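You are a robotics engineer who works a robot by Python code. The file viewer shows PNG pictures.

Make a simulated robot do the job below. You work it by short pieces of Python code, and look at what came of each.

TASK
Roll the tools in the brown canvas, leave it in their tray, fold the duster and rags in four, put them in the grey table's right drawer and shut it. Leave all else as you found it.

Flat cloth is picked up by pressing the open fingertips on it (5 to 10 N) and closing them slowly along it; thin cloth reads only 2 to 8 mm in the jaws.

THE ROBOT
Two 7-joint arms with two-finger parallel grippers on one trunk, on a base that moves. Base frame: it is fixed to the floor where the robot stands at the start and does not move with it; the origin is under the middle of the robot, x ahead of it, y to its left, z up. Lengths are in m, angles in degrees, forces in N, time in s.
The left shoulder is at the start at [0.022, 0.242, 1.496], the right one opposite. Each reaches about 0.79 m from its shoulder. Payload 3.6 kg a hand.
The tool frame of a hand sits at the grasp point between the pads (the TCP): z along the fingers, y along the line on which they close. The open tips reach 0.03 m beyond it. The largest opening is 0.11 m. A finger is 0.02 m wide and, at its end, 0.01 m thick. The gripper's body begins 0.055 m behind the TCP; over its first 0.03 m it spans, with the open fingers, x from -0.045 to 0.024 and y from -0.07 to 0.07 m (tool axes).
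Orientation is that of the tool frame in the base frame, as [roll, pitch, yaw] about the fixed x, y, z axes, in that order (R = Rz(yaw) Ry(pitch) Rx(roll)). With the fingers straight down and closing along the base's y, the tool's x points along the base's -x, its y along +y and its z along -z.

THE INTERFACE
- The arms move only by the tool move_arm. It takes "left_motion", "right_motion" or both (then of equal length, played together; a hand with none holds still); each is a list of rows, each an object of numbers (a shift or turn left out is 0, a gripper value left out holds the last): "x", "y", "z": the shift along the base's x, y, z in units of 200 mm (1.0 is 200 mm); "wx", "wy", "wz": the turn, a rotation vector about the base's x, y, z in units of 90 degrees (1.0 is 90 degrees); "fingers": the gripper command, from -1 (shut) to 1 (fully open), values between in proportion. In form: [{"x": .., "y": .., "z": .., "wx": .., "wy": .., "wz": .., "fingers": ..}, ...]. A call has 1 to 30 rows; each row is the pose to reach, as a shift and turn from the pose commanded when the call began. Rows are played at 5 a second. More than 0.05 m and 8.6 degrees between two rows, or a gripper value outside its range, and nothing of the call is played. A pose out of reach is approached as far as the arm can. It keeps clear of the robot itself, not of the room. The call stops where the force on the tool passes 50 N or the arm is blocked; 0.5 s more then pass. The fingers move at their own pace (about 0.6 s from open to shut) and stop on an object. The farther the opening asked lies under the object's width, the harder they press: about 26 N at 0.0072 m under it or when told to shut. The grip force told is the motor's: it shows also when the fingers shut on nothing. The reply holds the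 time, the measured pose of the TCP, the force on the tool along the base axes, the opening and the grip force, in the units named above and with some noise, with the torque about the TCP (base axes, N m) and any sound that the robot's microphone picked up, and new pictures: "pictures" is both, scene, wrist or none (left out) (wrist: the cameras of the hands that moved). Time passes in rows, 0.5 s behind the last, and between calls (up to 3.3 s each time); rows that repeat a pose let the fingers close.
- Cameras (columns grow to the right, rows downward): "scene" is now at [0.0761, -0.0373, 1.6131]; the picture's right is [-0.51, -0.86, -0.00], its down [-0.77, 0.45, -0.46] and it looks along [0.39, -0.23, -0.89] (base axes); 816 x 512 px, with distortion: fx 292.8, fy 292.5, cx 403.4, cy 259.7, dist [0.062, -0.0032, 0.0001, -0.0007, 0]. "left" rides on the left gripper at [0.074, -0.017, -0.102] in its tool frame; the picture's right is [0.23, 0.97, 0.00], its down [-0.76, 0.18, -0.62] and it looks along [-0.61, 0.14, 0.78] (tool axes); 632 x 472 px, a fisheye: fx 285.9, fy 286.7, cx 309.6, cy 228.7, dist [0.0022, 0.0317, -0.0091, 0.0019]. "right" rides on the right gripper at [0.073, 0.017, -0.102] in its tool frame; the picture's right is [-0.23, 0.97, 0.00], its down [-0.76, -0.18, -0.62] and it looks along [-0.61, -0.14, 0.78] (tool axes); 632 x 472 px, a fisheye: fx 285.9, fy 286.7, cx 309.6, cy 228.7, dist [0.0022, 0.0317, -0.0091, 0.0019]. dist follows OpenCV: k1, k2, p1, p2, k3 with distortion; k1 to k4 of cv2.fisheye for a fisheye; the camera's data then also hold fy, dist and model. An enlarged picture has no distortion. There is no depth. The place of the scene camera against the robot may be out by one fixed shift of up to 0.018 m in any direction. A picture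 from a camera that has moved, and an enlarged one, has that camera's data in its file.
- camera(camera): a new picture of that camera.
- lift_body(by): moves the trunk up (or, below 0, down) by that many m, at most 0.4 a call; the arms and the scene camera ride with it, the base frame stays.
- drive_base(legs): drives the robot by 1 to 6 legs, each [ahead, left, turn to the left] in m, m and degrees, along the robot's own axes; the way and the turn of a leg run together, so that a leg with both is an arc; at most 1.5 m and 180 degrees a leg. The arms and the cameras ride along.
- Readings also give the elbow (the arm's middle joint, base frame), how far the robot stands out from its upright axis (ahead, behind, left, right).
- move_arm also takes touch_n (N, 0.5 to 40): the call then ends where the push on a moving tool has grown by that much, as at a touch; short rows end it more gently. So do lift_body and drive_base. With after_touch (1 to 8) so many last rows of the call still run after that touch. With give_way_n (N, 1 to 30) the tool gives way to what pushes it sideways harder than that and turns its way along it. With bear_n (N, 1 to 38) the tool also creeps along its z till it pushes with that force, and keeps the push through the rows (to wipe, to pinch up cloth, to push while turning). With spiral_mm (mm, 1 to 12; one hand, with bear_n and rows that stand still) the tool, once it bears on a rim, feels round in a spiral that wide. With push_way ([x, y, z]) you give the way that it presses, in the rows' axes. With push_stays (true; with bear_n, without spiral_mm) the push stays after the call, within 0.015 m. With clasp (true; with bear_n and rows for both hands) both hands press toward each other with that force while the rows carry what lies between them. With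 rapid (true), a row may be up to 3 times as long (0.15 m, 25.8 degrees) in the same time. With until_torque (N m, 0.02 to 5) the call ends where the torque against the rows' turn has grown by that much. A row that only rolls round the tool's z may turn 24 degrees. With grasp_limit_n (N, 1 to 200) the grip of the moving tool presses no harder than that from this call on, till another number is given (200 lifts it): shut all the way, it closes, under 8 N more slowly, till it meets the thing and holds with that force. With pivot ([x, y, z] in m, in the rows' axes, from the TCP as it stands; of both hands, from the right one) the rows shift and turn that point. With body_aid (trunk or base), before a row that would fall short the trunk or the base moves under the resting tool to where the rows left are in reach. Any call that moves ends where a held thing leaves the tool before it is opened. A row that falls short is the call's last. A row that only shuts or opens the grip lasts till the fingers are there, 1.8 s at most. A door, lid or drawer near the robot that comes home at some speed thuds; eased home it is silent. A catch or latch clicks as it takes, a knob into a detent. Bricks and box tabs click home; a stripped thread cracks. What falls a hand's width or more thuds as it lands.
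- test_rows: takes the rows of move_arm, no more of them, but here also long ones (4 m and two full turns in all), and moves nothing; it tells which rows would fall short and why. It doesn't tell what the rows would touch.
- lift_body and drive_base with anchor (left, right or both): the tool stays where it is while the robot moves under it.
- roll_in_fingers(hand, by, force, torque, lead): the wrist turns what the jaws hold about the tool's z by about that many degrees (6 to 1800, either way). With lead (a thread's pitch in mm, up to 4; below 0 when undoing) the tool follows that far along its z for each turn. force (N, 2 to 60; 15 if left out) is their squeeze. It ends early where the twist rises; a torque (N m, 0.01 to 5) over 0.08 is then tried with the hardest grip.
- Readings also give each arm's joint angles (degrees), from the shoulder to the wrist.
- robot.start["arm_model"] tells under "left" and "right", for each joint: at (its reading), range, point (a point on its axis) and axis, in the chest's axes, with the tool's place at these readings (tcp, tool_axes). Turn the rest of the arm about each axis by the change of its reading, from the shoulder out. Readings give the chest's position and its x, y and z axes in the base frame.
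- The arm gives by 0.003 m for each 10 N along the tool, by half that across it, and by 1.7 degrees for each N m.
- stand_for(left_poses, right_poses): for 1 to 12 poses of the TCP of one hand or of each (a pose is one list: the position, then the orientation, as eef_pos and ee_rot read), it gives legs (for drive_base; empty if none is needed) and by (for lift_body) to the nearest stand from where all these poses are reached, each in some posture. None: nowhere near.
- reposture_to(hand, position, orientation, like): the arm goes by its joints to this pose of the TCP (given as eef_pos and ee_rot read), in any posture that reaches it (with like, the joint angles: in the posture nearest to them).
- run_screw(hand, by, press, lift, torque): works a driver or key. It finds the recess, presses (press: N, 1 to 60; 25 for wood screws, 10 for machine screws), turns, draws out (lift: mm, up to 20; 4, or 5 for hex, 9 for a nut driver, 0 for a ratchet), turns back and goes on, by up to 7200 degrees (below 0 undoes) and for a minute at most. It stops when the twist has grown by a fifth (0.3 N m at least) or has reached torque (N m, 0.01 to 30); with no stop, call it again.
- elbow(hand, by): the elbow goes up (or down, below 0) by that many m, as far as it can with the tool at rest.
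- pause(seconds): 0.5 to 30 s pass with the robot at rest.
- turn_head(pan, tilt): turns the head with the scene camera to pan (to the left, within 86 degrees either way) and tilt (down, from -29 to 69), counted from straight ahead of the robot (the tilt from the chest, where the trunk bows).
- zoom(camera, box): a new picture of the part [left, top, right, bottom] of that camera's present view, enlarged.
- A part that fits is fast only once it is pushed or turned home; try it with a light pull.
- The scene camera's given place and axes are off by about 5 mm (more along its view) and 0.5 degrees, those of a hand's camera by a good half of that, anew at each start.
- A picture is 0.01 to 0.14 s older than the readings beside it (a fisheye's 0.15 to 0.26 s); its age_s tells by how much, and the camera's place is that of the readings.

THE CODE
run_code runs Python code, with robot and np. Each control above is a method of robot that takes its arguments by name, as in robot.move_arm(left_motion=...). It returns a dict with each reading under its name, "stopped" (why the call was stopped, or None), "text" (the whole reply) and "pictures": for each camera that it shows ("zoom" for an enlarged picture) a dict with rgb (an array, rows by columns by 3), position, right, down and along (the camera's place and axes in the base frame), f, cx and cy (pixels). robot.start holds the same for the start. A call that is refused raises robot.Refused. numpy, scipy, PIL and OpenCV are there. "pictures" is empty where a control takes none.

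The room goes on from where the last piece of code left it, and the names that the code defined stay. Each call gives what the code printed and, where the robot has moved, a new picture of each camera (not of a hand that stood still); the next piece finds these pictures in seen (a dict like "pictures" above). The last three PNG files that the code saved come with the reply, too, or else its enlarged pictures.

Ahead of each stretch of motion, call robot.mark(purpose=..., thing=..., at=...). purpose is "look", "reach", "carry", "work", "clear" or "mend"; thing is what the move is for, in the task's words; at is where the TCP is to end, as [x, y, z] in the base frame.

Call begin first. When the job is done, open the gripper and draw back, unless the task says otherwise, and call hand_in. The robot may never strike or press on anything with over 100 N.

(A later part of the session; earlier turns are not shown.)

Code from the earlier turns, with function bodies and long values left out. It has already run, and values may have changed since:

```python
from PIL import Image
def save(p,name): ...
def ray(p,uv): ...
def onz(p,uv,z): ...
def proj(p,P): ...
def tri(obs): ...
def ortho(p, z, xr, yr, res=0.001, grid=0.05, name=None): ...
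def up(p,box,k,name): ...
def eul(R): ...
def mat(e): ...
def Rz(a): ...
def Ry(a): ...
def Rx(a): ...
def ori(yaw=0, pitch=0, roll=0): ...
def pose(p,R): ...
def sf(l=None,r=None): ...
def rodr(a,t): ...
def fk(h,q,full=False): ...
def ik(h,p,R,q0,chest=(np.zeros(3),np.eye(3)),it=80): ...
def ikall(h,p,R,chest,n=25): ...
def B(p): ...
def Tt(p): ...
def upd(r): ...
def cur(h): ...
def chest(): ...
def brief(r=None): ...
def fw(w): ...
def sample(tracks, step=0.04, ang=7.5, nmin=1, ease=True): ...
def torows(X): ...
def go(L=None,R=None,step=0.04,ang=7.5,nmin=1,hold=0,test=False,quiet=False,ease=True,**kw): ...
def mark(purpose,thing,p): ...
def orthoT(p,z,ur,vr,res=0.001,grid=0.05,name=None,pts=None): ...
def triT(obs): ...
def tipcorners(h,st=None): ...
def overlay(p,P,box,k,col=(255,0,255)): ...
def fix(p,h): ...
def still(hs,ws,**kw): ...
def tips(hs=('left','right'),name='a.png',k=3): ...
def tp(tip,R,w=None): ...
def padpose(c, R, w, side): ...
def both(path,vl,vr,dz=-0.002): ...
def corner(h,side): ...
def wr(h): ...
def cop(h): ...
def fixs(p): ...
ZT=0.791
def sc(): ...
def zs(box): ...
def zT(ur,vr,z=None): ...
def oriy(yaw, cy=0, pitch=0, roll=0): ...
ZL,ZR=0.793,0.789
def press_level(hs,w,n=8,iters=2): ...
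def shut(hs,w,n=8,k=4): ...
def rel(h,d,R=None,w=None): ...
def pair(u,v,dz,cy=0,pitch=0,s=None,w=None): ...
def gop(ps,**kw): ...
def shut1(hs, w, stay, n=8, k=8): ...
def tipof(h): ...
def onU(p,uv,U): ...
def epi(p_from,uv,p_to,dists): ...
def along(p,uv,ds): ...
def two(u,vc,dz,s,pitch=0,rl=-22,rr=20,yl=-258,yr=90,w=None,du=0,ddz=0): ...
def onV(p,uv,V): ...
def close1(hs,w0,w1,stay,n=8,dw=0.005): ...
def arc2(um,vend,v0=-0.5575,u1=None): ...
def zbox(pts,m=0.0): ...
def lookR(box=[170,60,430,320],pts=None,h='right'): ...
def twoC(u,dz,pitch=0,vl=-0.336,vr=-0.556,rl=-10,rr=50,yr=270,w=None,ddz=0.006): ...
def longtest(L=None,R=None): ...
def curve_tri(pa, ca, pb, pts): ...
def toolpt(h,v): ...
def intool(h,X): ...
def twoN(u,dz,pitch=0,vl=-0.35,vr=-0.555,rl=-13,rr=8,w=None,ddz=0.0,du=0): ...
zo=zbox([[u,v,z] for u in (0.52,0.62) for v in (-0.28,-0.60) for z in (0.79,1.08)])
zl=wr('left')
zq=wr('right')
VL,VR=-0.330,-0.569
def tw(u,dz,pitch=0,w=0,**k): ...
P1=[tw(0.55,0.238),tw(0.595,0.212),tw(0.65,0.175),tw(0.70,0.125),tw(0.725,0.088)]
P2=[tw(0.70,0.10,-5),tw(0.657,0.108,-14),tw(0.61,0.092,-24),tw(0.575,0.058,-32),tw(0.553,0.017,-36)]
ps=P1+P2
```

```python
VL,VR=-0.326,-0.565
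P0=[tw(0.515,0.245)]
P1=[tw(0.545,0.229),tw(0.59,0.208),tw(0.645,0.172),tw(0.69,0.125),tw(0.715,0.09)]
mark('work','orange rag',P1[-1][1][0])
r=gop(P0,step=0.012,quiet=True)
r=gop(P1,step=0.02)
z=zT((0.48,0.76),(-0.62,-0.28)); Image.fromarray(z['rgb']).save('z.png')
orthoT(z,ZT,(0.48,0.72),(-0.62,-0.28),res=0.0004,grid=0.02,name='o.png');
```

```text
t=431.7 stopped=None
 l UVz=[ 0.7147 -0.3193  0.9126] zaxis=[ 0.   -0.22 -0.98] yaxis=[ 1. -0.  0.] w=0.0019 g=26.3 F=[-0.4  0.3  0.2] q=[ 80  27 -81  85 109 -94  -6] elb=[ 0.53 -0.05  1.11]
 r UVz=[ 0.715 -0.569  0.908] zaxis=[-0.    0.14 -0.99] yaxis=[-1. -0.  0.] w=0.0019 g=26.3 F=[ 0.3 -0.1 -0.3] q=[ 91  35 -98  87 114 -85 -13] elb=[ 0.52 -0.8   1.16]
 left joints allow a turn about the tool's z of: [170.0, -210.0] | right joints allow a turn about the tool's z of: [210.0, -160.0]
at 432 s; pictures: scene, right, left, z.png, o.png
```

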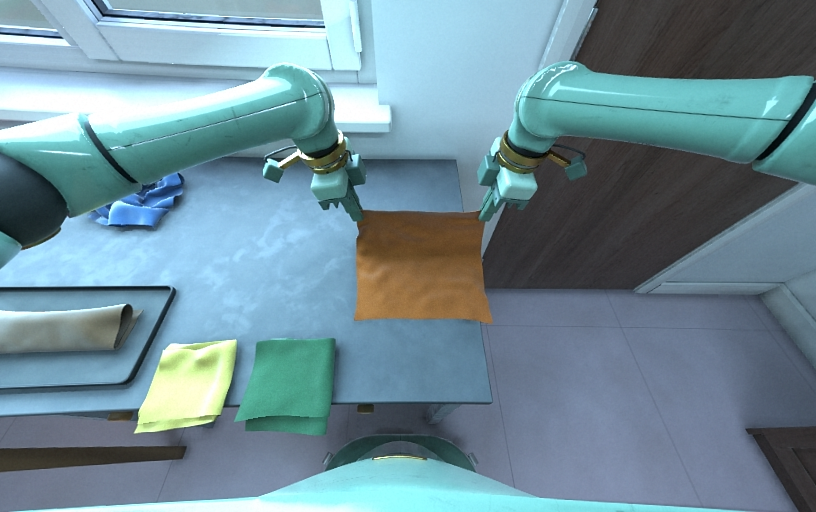

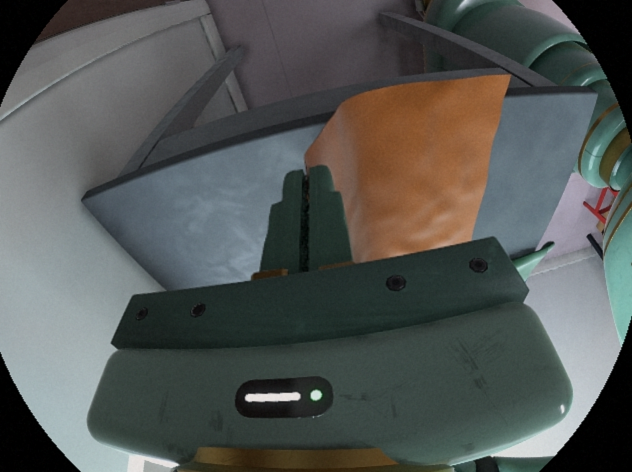

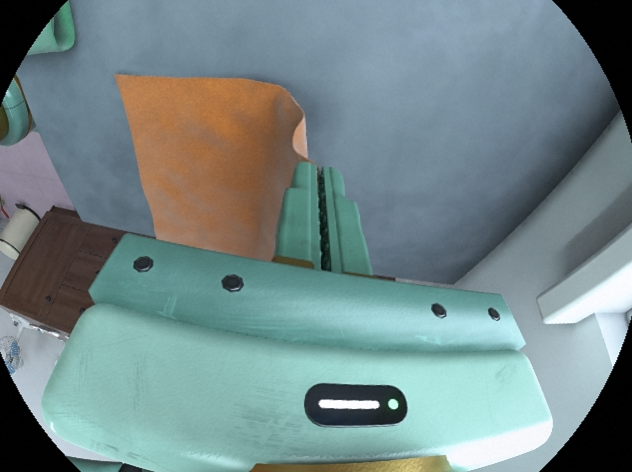

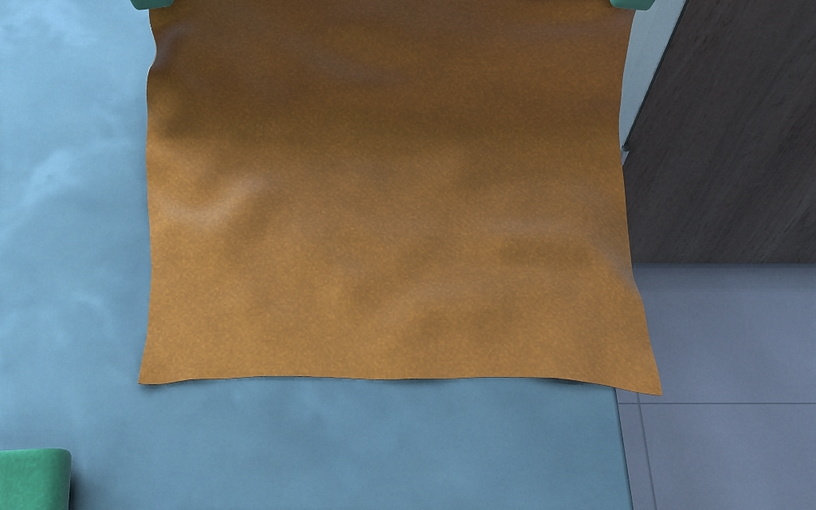

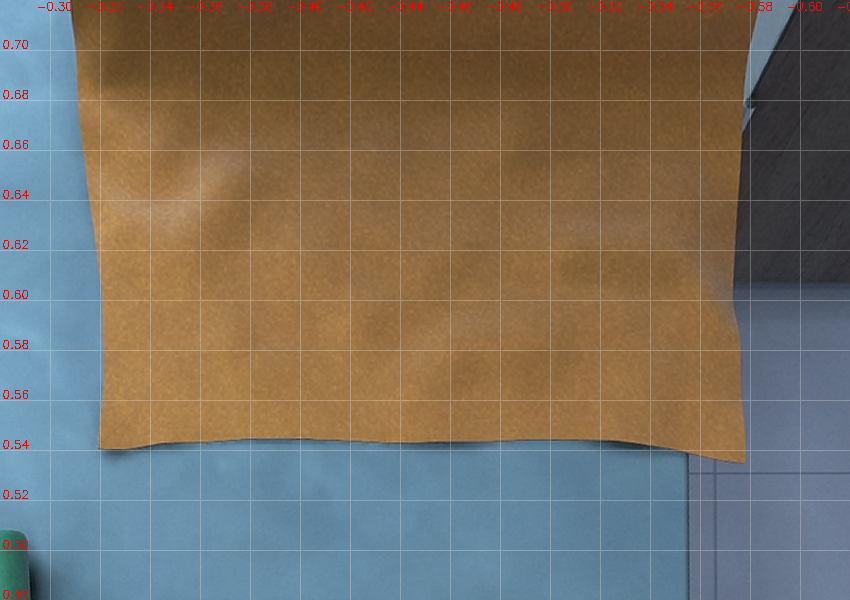

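```python
VL,VR=-0.328,-0.567
P2=[tw(0.695,0.102,-5),tw(0.655,0.106,-14),tw(0.612,0.088,-24),tw(0.58,0.055,-32),tw(0.561,0.016,-36)]
mark('work','orange rag',P2[-1][1][0])
r=gop(P2,step=0.018)
z=zT((0.48,0.72),(-0.62,-0.28)); Image.fromarray(z['rgb']).save('z.png')
tips(name='a.png')
```

```text
t=435.2 stopped=None
 l UVz=[ 0.5437 -0.3217  0.8325] zaxis=[ 0.57 -0.23 -0.79] yaxis=[ 0.81 -0.    0.59] w=0.0019 g=26.0 F=[-0.3 -0.2  0.4] q=[ 56  39 -98 131  34 -93  34] elb=[0.44 0.01 1.02]
 r UVz=[ 0.5432 -0.5712  0.829 ] zaxis=[ 0.58  0.14 -0.8 ] yaxis=[-0.81  0.   -0.59] w=0.0019 g=25.6 F=[-0.9 -0.2 -0.2] q=[  68   50 -113  135   30  -88   40] elb=[ 0.44 -0.87  1.08]
 left joints allow a turn about the tool's z of: [250.0, -220.0] | right joints allow a turn about the tool's z of: [230.0, -240.0]
at 435 s; pictures: scene, right, left, z.png, a.png
```

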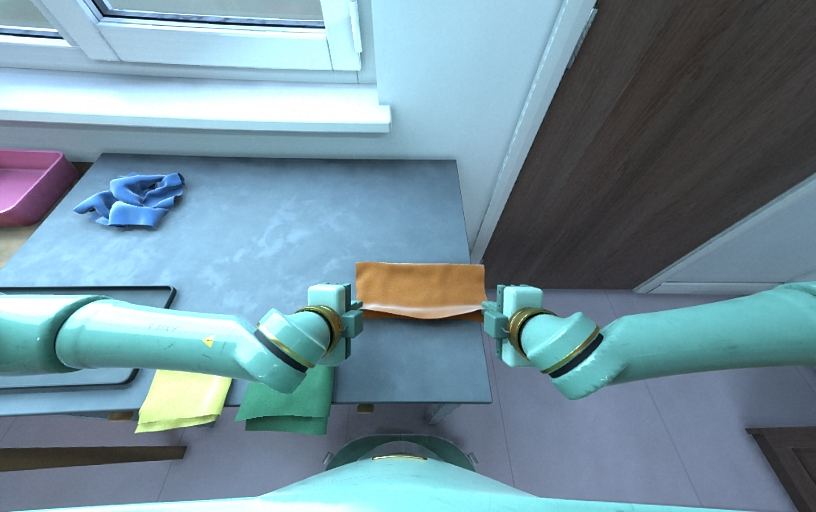

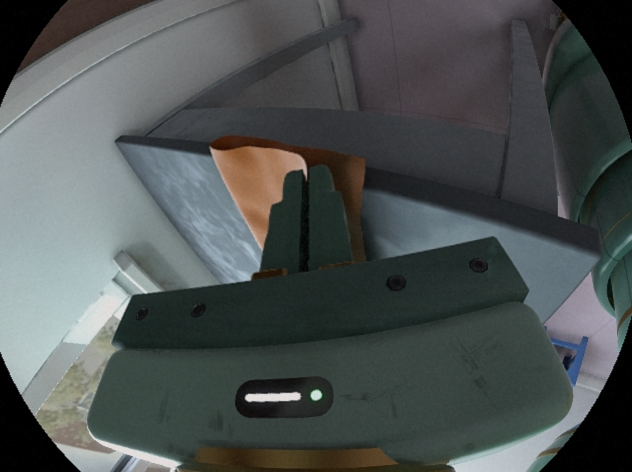

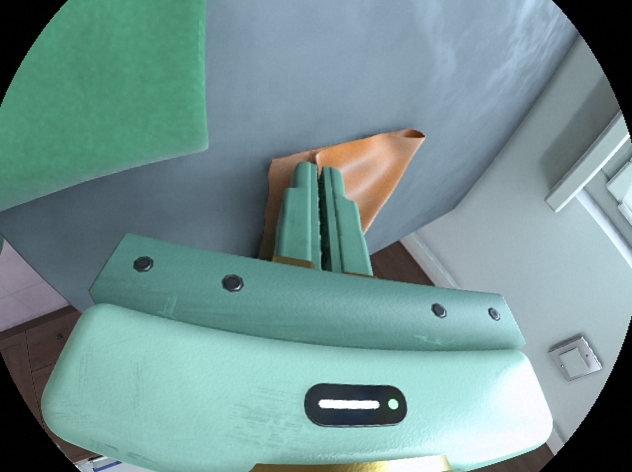

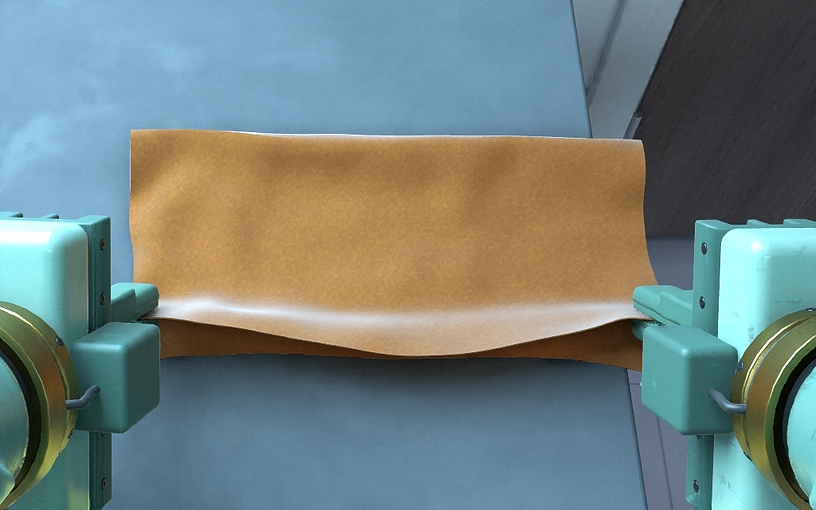

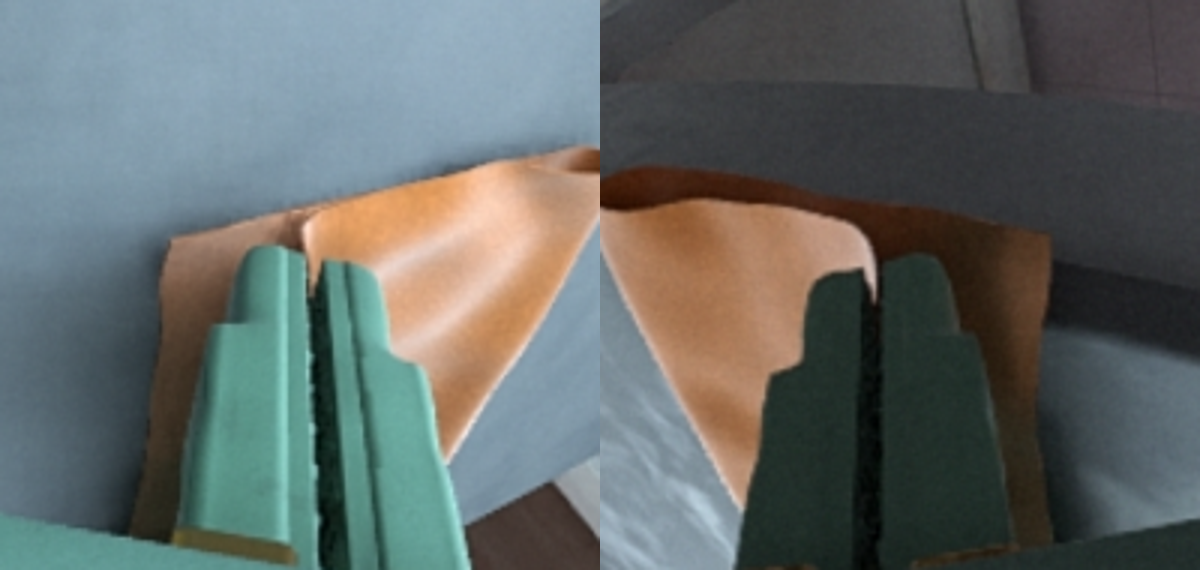

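```python
ps=[twoN(0.560,0.018,-36,vl=VL,vr=VR,w=0.008),twoN(0.559,0.021,-36,vl=VL+0.004,vr=VR-0.004,w=0.017),twoN(0.555,0.027,-35,vl=VL+0.028,vr=VR-0.028,w=0.018),twoN(0.56,0.05,-25,vl=VL+0.05,vr=VR-0.045,w=0.025)]
mark('clear','orange rag',ps[-1][1][0])
r=gop(ps,step=0.012)
z=zT((0.48,0.72),(-0.62,-0.28)); Image.fromarray(z['rgb']).save('z.png')
orthoT(z,ZT,(0.48,0.72),(-0.62,-0.28),res=0.0004,grid=0.02,name='o.png');
```

```text
t=437.2 stopped=None
 l UVz=[ 0.5479 -0.271   0.8695] zaxis=[ 0.41 -0.23 -0.88] yaxis=[0.91 0.01 0.42] w=0.0263 g=0.0 F=[-0.3  0.1  0.1] q=[ 65  51 -94 137  54 -86  25] elb=[0.44 0.06 1.07]
 r UVz=[ 0.5479 -0.617   0.8668] zaxis=[ 0.42  0.14 -0.9 ] yaxis=[-0.91  0.   -0.42] w=0.0263 g=0.2 F=[-0.6 -0.2 -0.2] q=[  81   61 -112  139   51  -76   24] elb=[ 0.42 -0.91  1.14]
 left joints allow a turn about the tool's z of: [230.0, -200.0] | right joints allow a turn about the tool's z of: [160.0, -210.0]
at 437 s; pictures: scene, right, left, z.png, o.png
```

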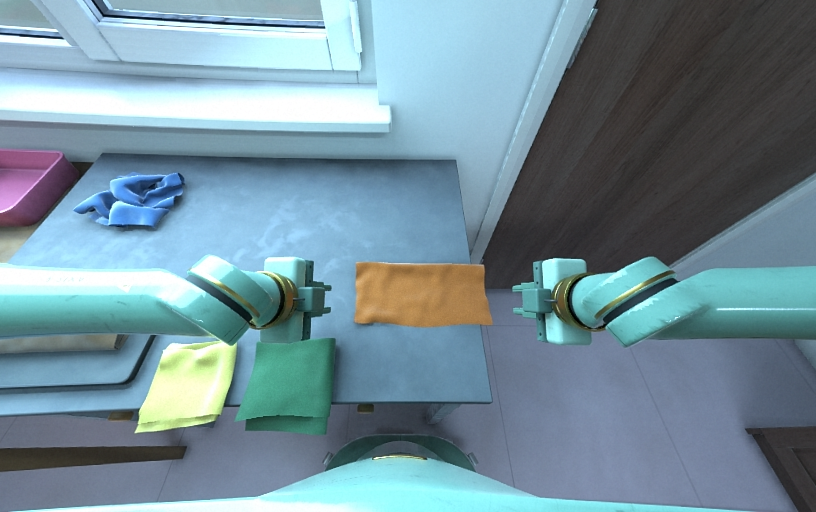

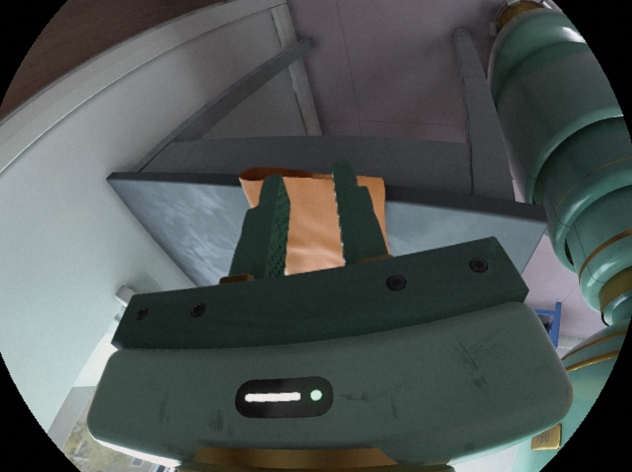

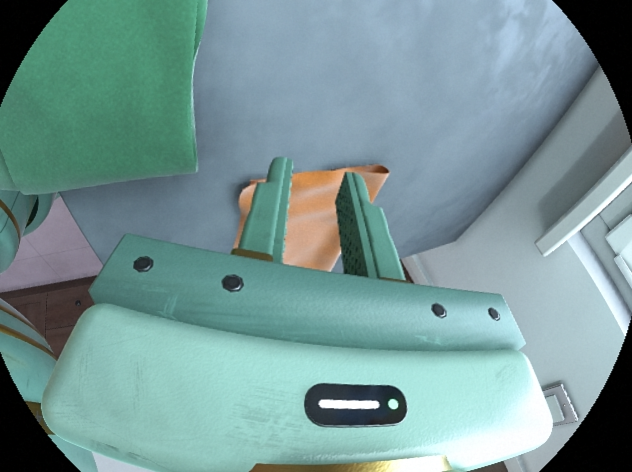

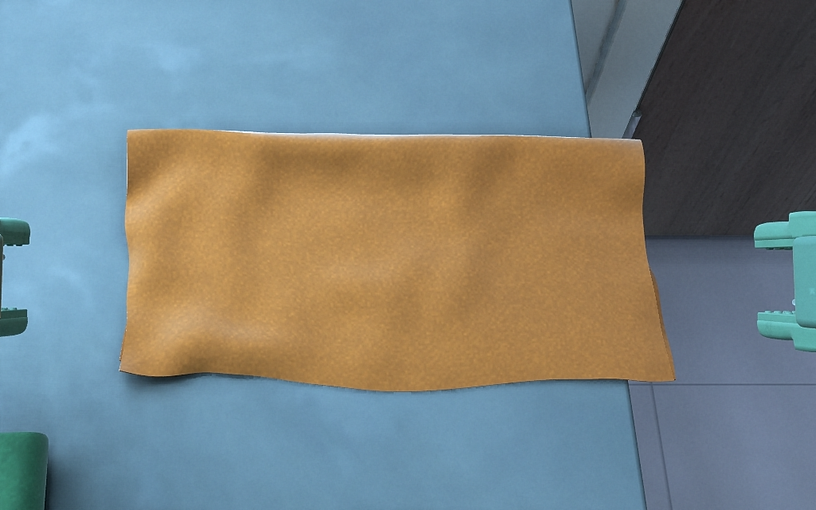

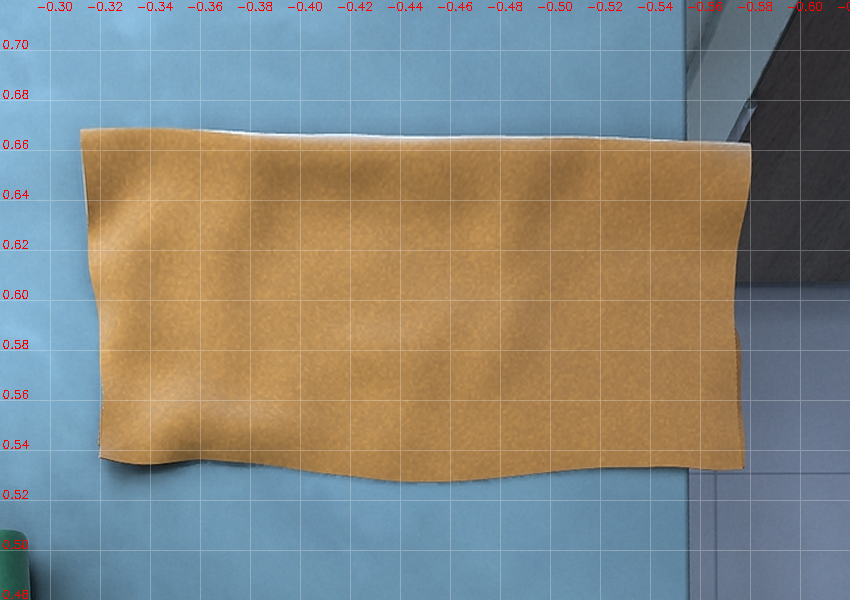

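```python
um=0.599
Rr=[tp([0.575,-0.622,0.83],ori(55,-12,38),0.028),tp([0.595,-0.615,0.805],ori(12,-2,72),0.03),tp([um,-0.59,0.7935],ori(0,0,80),0.03)]
Ll=[tp([0.57,-0.235,0.87],ori(-90,-15,-8),0.035),tp([0.59,-0.15,0.89],ori(-90,-5,-3),0.045),tp([0.60,-0.085,0.895],ori(-90,0),0.05)]
t=go(L=Ll,R=Rr,test=True)
if 'every row' in t['text']:
    mark('reach','orange rag',Rr[-1][0])
    r=go(L=Ll,R=Rr)
    z=zT((0.51,0.69),(-0.66,-0.48)); Image.fromarray(z['rgb']).save('z.png')
    tips(('right',),name='a.png',k=4)
```

```text
19 rows: every row is in reach
t=441.5 stopped=None
 l UVz=[ 0.5999 -0.0847  0.9253] zaxis=[-0. -0. -1.] yaxis=[ 1.   -0.01  0.  ] w=0.0496 g=0.0 F=[-0.1  0.4  0.5] q=[ 84  68 -88 117 110 -99 -11] elb=[0.39 0.11 1.16]
 r UVz=[ 0.5988 -0.6191  0.7986] zaxis=[ 0.    0.98 -0.17] yaxis=[-0.    0.17  0.98] w=0.0292 g=0.1 F=[ 0.8  0.4 -2.1] q=[ 28  45 -47  70 165 -84  -2] elb=[ 0.35 -0.86  0.98]
 left joints allow a turn about the tool's z of: [160.0, -180.0] | right joints allow a turn about the tool's z of: [170.0, -230.0]
at 441 s; pictures: scene, right, left, z.png, a.png
```

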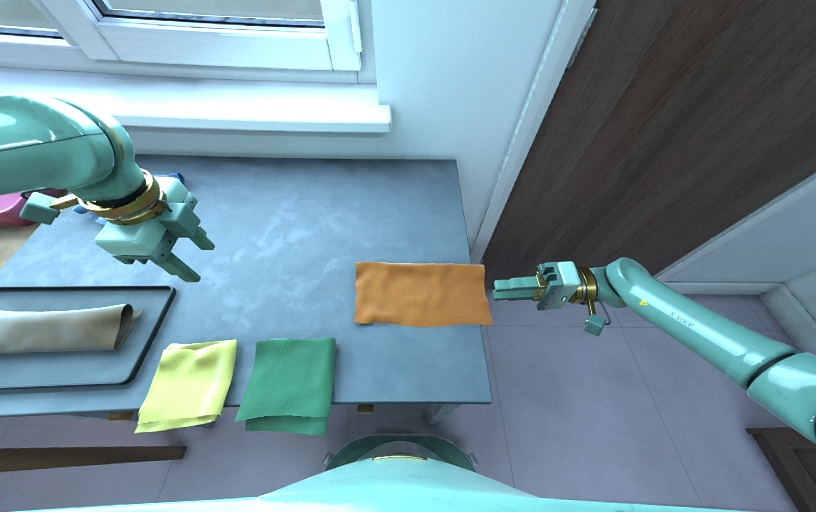

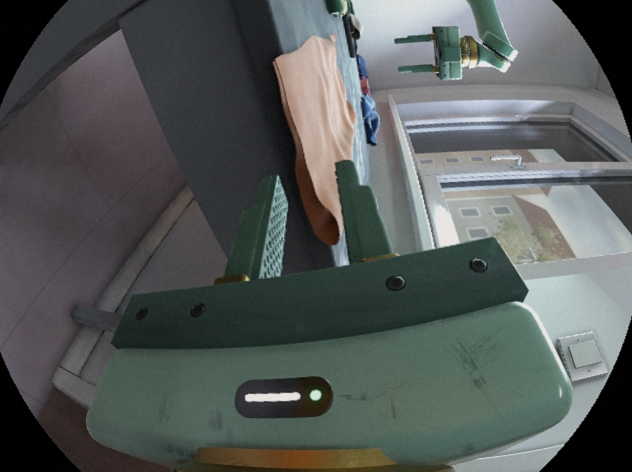

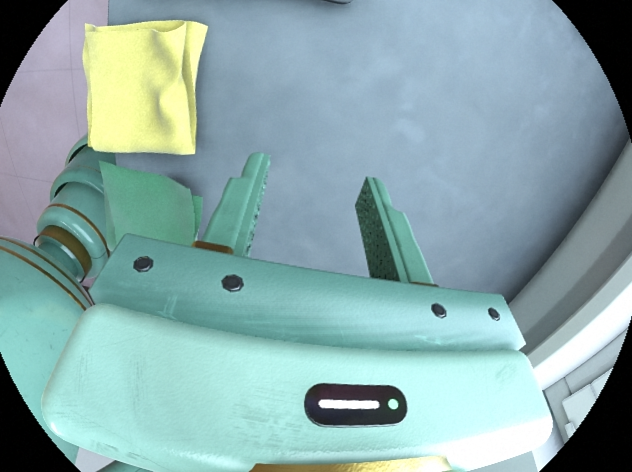

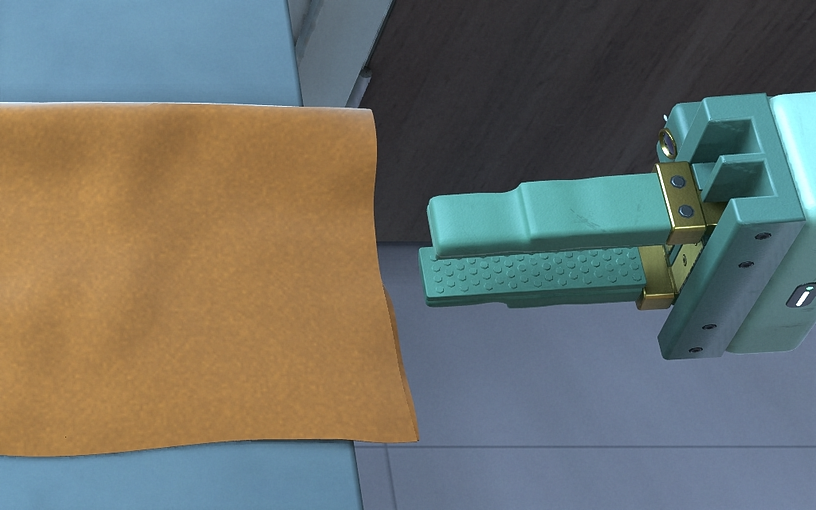

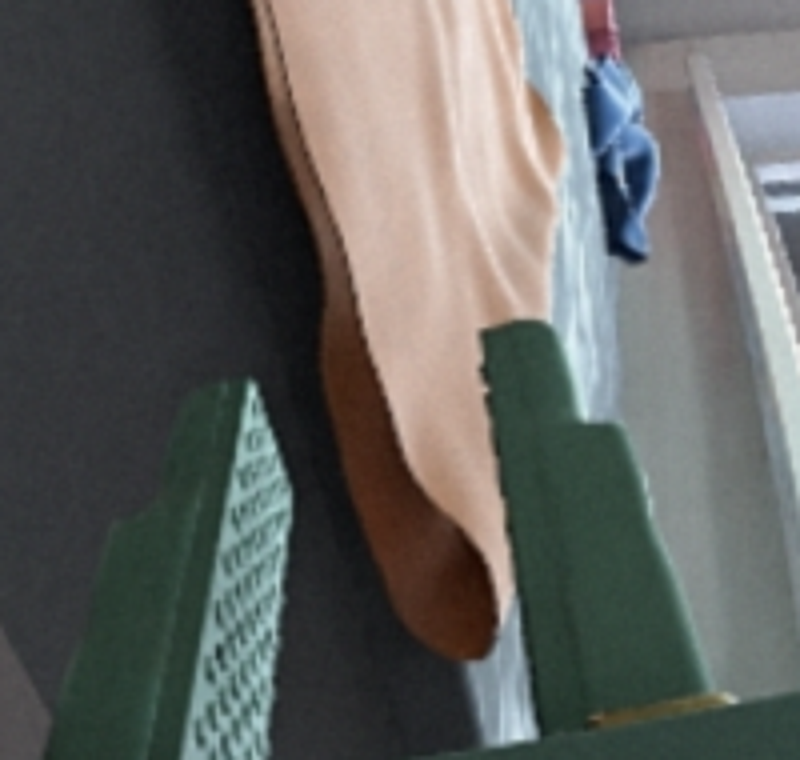

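```python
g=tp([um,-0.5585,0.792],ori(0,0,80),0.029)
mark('reach','orange rag',g[0])
r=go(R=[g],step=0.012,nmin=3,quiet=True)
r=still(['right'],[0.018,0.006,0,0]); brief(r)
z=zT((0.51,0.69),(-0.66,-0.48)); Image.fromarray(z['rgb']).save('z.png')
tips(('right',),name='a.png',k=4)
W=arc2(um,-0.338,-0.5585)
t=go(R=W,step=0.022,test=True)
```

```text
t=444.1 stopped=None
 l UVz=[ 0.6    -0.085   0.9252] zaxis=[ 0. -0. -1.] yaxis=[ 1.   -0.01  0.  ] w=0.0496 g=0.0 F=[-0.1  0.4  0.2] q=[ 83  68 -88 117 110 -99 -11] elb=[0.39 0.11 1.16]
 r UVz=[ 0.5996 -0.5878  0.7971] zaxis=[-0.    0.98 -0.18] yaxis=[-0.    0.18  0.98] w=0.0022 g=26.0 F=[ 0.6  0.4 -2.2] q=[ 24  39 -39  73 155 -83   4] elb=[ 0.35 -0.83  0.96]
 right joints allow a turn about the tool's z of: [170.0, -230.0]
19 rows: every row is in reach
at 444 s; pictures: scene, right, z.png, a.png
```

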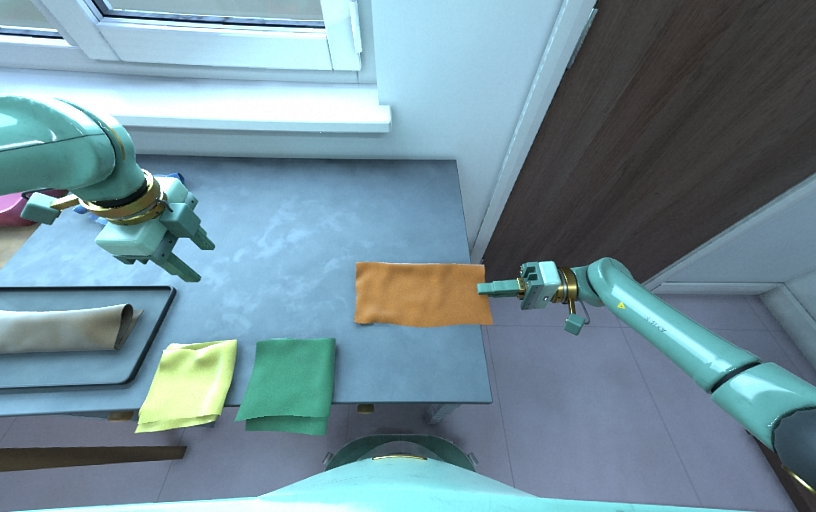

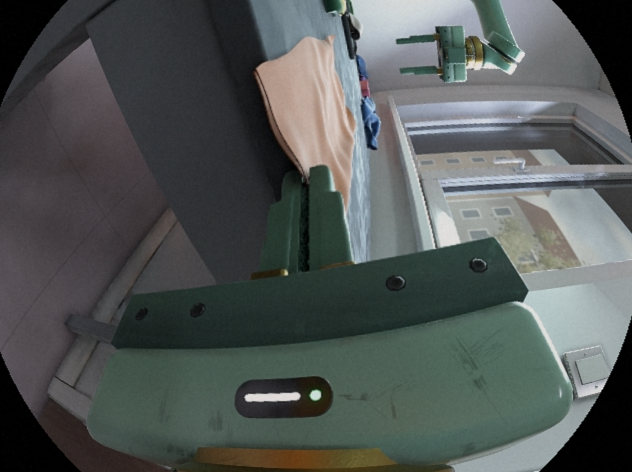

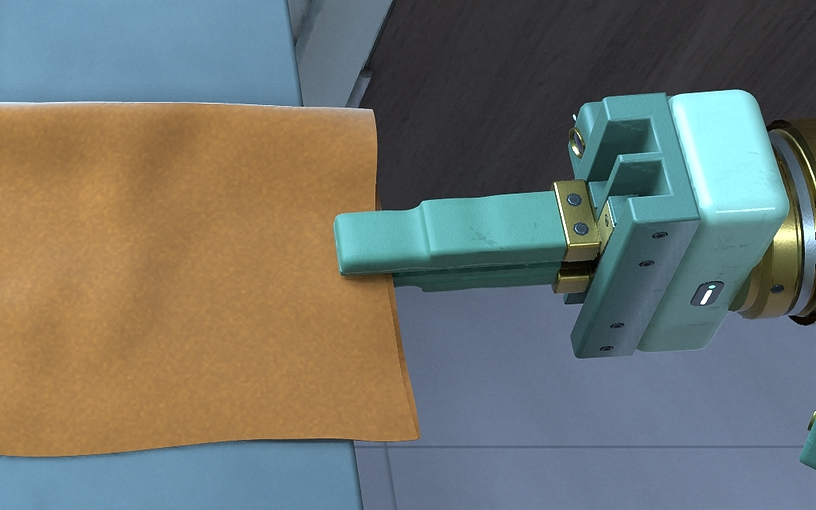

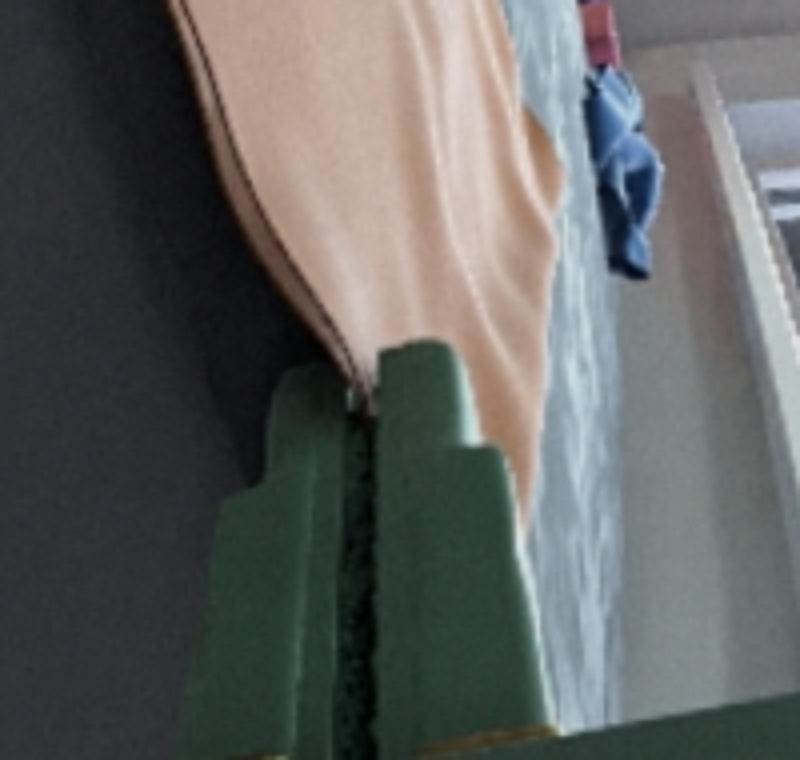

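```python
mark('work','orange rag',W[-1][0])
r=go(R=W,step=0.022)
z=zT((0.49,0.71),(-0.52,-0.25)); Image.fromarray(z['rgb']).save('z.png')
tips(('right',),name='a.png',k=4)
```

```text
t=448.3 stopped=None
 l UVz=[ 0.6    -0.0848  0.9251] zaxis=[ 0. -0. -1.] yaxis=[ 1.   -0.01  0.  ] w=0.0496 g=0.2 F=[-0.2  0.2  0.3] q=[ 84  68 -88 117 110 -99 -11] elb=[0.39 0.11 1.16]
 r UVz=[ 0.5991 -0.3262  0.8341] zaxis=[-0.   -0.38 -0.93] yaxis=[ 0.    0.93 -0.38] w=0.0022 g=26.5 F=[-0.3 -0.7  0.4] q=[  77  -19 -100   56  112 -122  121] elb=[ 0.52 -0.52  1.09]
 right joints allow a turn about the tool's z of: [60.0, -300.0]
at 448 s; pictures: scene, right, z.png, a.png
```

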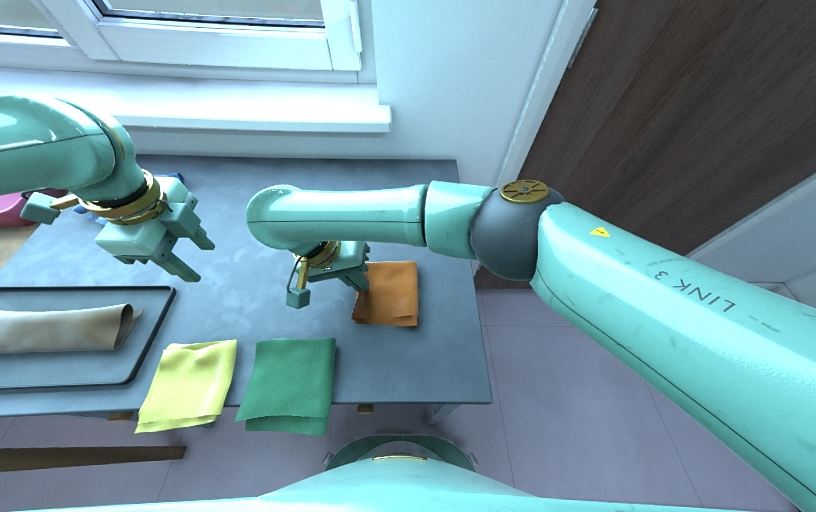

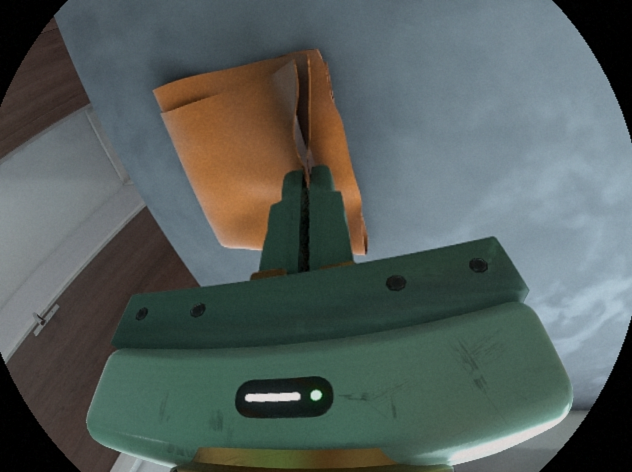

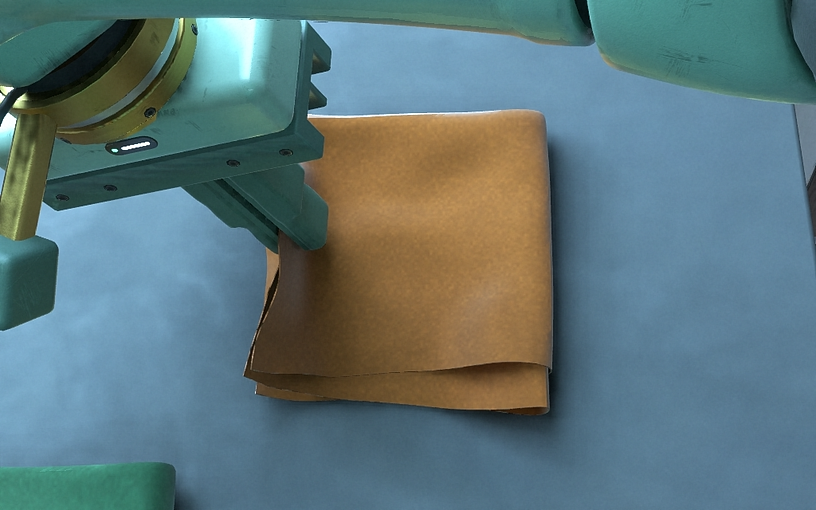

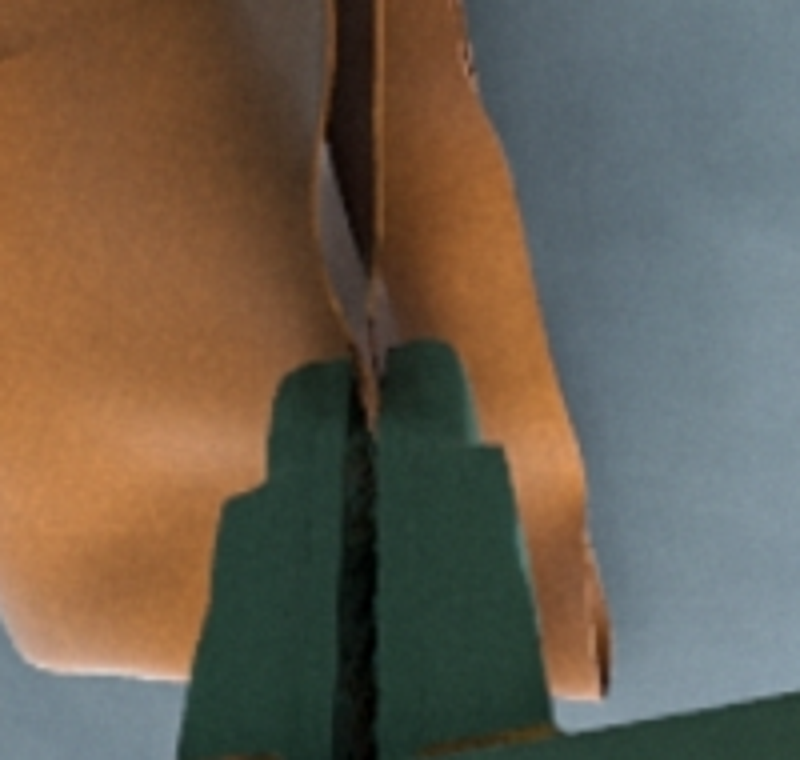

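```python
ve=-0.336
W=[tp([um,ve,ZR+0.020],ori(0,0,-22),0.008),tp([um,ve+0.003,ZR+0.023],ori(0,0,-22),0.016),tp([um,ve+0.017,ZR+0.036],ori(0,0,-21),0.016),tp([um,ve+0.024,ZR+0.058],ori(4,0,-16),0.018)]
W2=[tp([um,-0.34,ZR+0.075],ori(40,0,-6),0.035),tp([0.60,-0.382,ZR+0.055],ori(90,0,0),0.05)]
mark('clear','orange rag',W[-1][0])
r=go(R=W,step=0.012,quiet=True)
mark('reach','orange rag',W2[-1][0])
r=go(R=W2,ang=8.3)
z=zT((0.49,0.71),(-0.52,-0.25)); Image.fromarray(z['rgb']).save('z.png')
orthoT(z,ZT+0.006,(0.48,0.70),(-0.50,-0.26),res=0.0004,grid=0.02,name='o.png');
```

```text
t=452.7 stopped=None
 l UVz=[ 0.6    -0.0849  0.9251] zaxis=[ 0. -0. -1.] yaxis=[ 1.   -0.01  0.  ] w=0.0496 g=0.2 F=[0.1 0.4 0.5] q=[ 84  68 -88 117 110 -99 -11] elb=[0.39 0.11 1.16]
 r UVz=[ 0.5993 -0.3819  0.8741] zaxis=[ 0. -0. -1.] yaxis=[-1.  0. -0.] w=0.0492 g=0.0 F=[ 0.1 -0.3  0. ] q=[  67    7  -77   93  101 -122   32] elb=[ 0.52 -0.66  1.04]
 right joints allow a turn about the tool's z of: [140.0, -210.0]
at 453 s; pictures: scene, right, z.png, o.png
```

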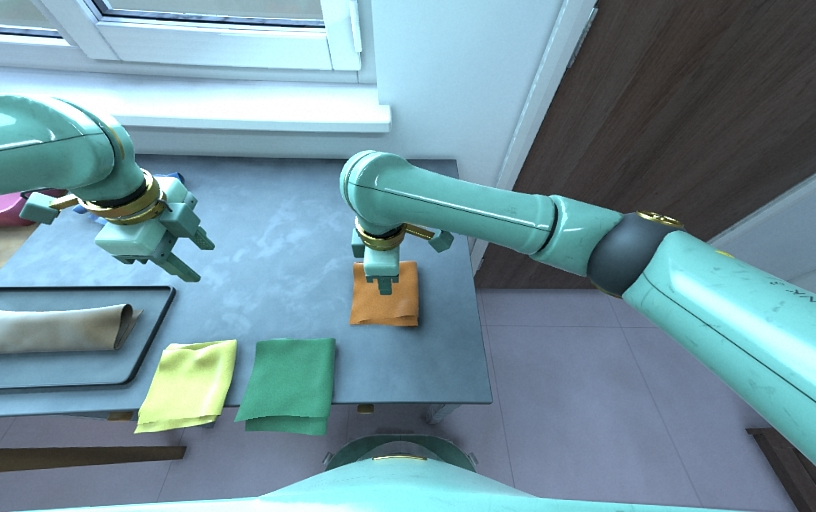

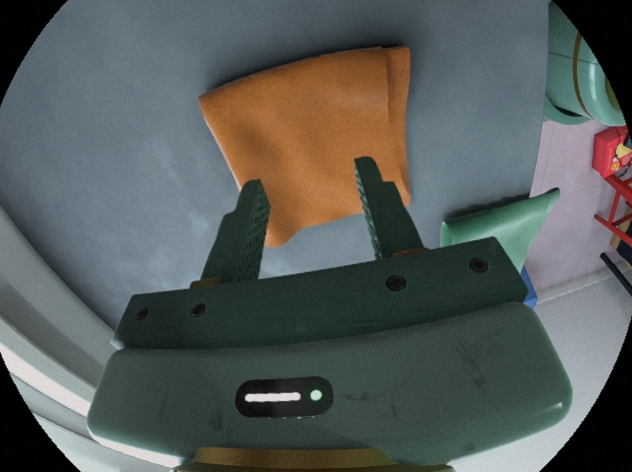

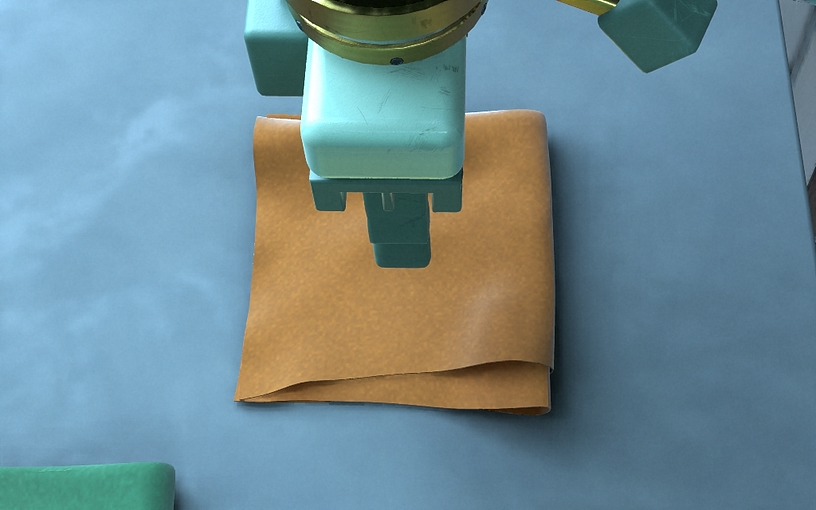

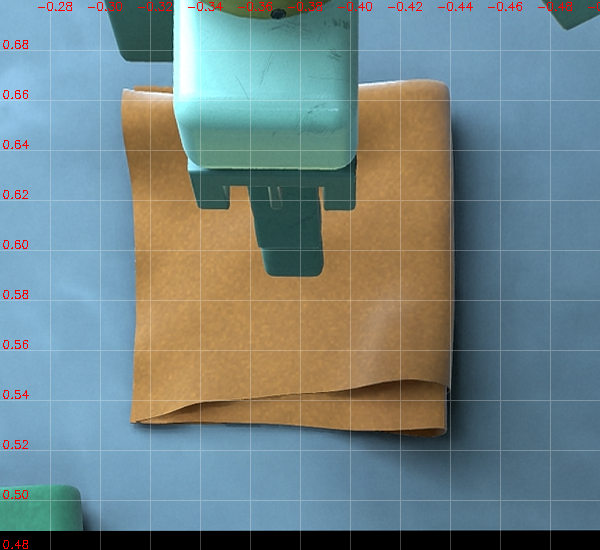

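```python
R9=ori(90)
t=longtest(R=[tp([0.599,-0.377,0.792],R9,0.05),tp([0.44,-0.379,0.792],R9,0.05)])
if 'every row' in t['text']:
    r=go(R=[tp([0.599,-0.377,0.807],R9,0.05)],step=0.02,quiet=True)
    r=go(R=[tp([0.599,-0.377,0.789],R9,0.05)],step=0.006,touch_n=2.5,quiet=True); print(r['stopped'],tipof('right'))
    W=[rel('right',[-0.158,-0.002,0],R9)]
    mark('carry','orange rag',W[-1][0])
    r=go(R=W,step=0.016,bear_n=3.5)
    z=zT((0.33,0.58),(-0.52,-0.14)); Image.fromarray(z['rgb']).save('z.png')
    zb=zT((0.72,0.96),(0.09,0.33)); Image.fromarray(zb['rgb']).resize((1632,1024),Image.BICUBIC).save('zb.png')
```

```text
every row is in reach
stopped in row 4 (right hand): the force on the tool changed by as much as was asked; the commanded pose now lies on the row's line, as far along as the tool got [ 0.5987 -0.3765  0.7918]
t=458.0 stopped=None
 l UVz=[ 0.5999 -0.0849  0.9252] zaxis=[ 0. -0. -1.] yaxis=[ 1.   -0.01  0.  ] w=0.0496 g=0.0 F=[0.1 0.4 0.4] q=[ 83  68 -88 117 110 -99 -11] elb=[0.39 0.11 1.16]
 r UVz=[ 0.4414 -0.3782  0.8222] zaxis=[-0. -0. -1.] yaxis=[-1. -0.  0.] w=0.0492 g=0.1 F=[ 1.4 -0.8  4. ] q=[  57    8  -92  114   92 -123   56] elb=[ 0.49 -0.66  0.99]
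 right joints allow a turn about the tool's z of: [110.0, -220.0]
at 458 s; pictures: scene, right, z.png, zb.png
```

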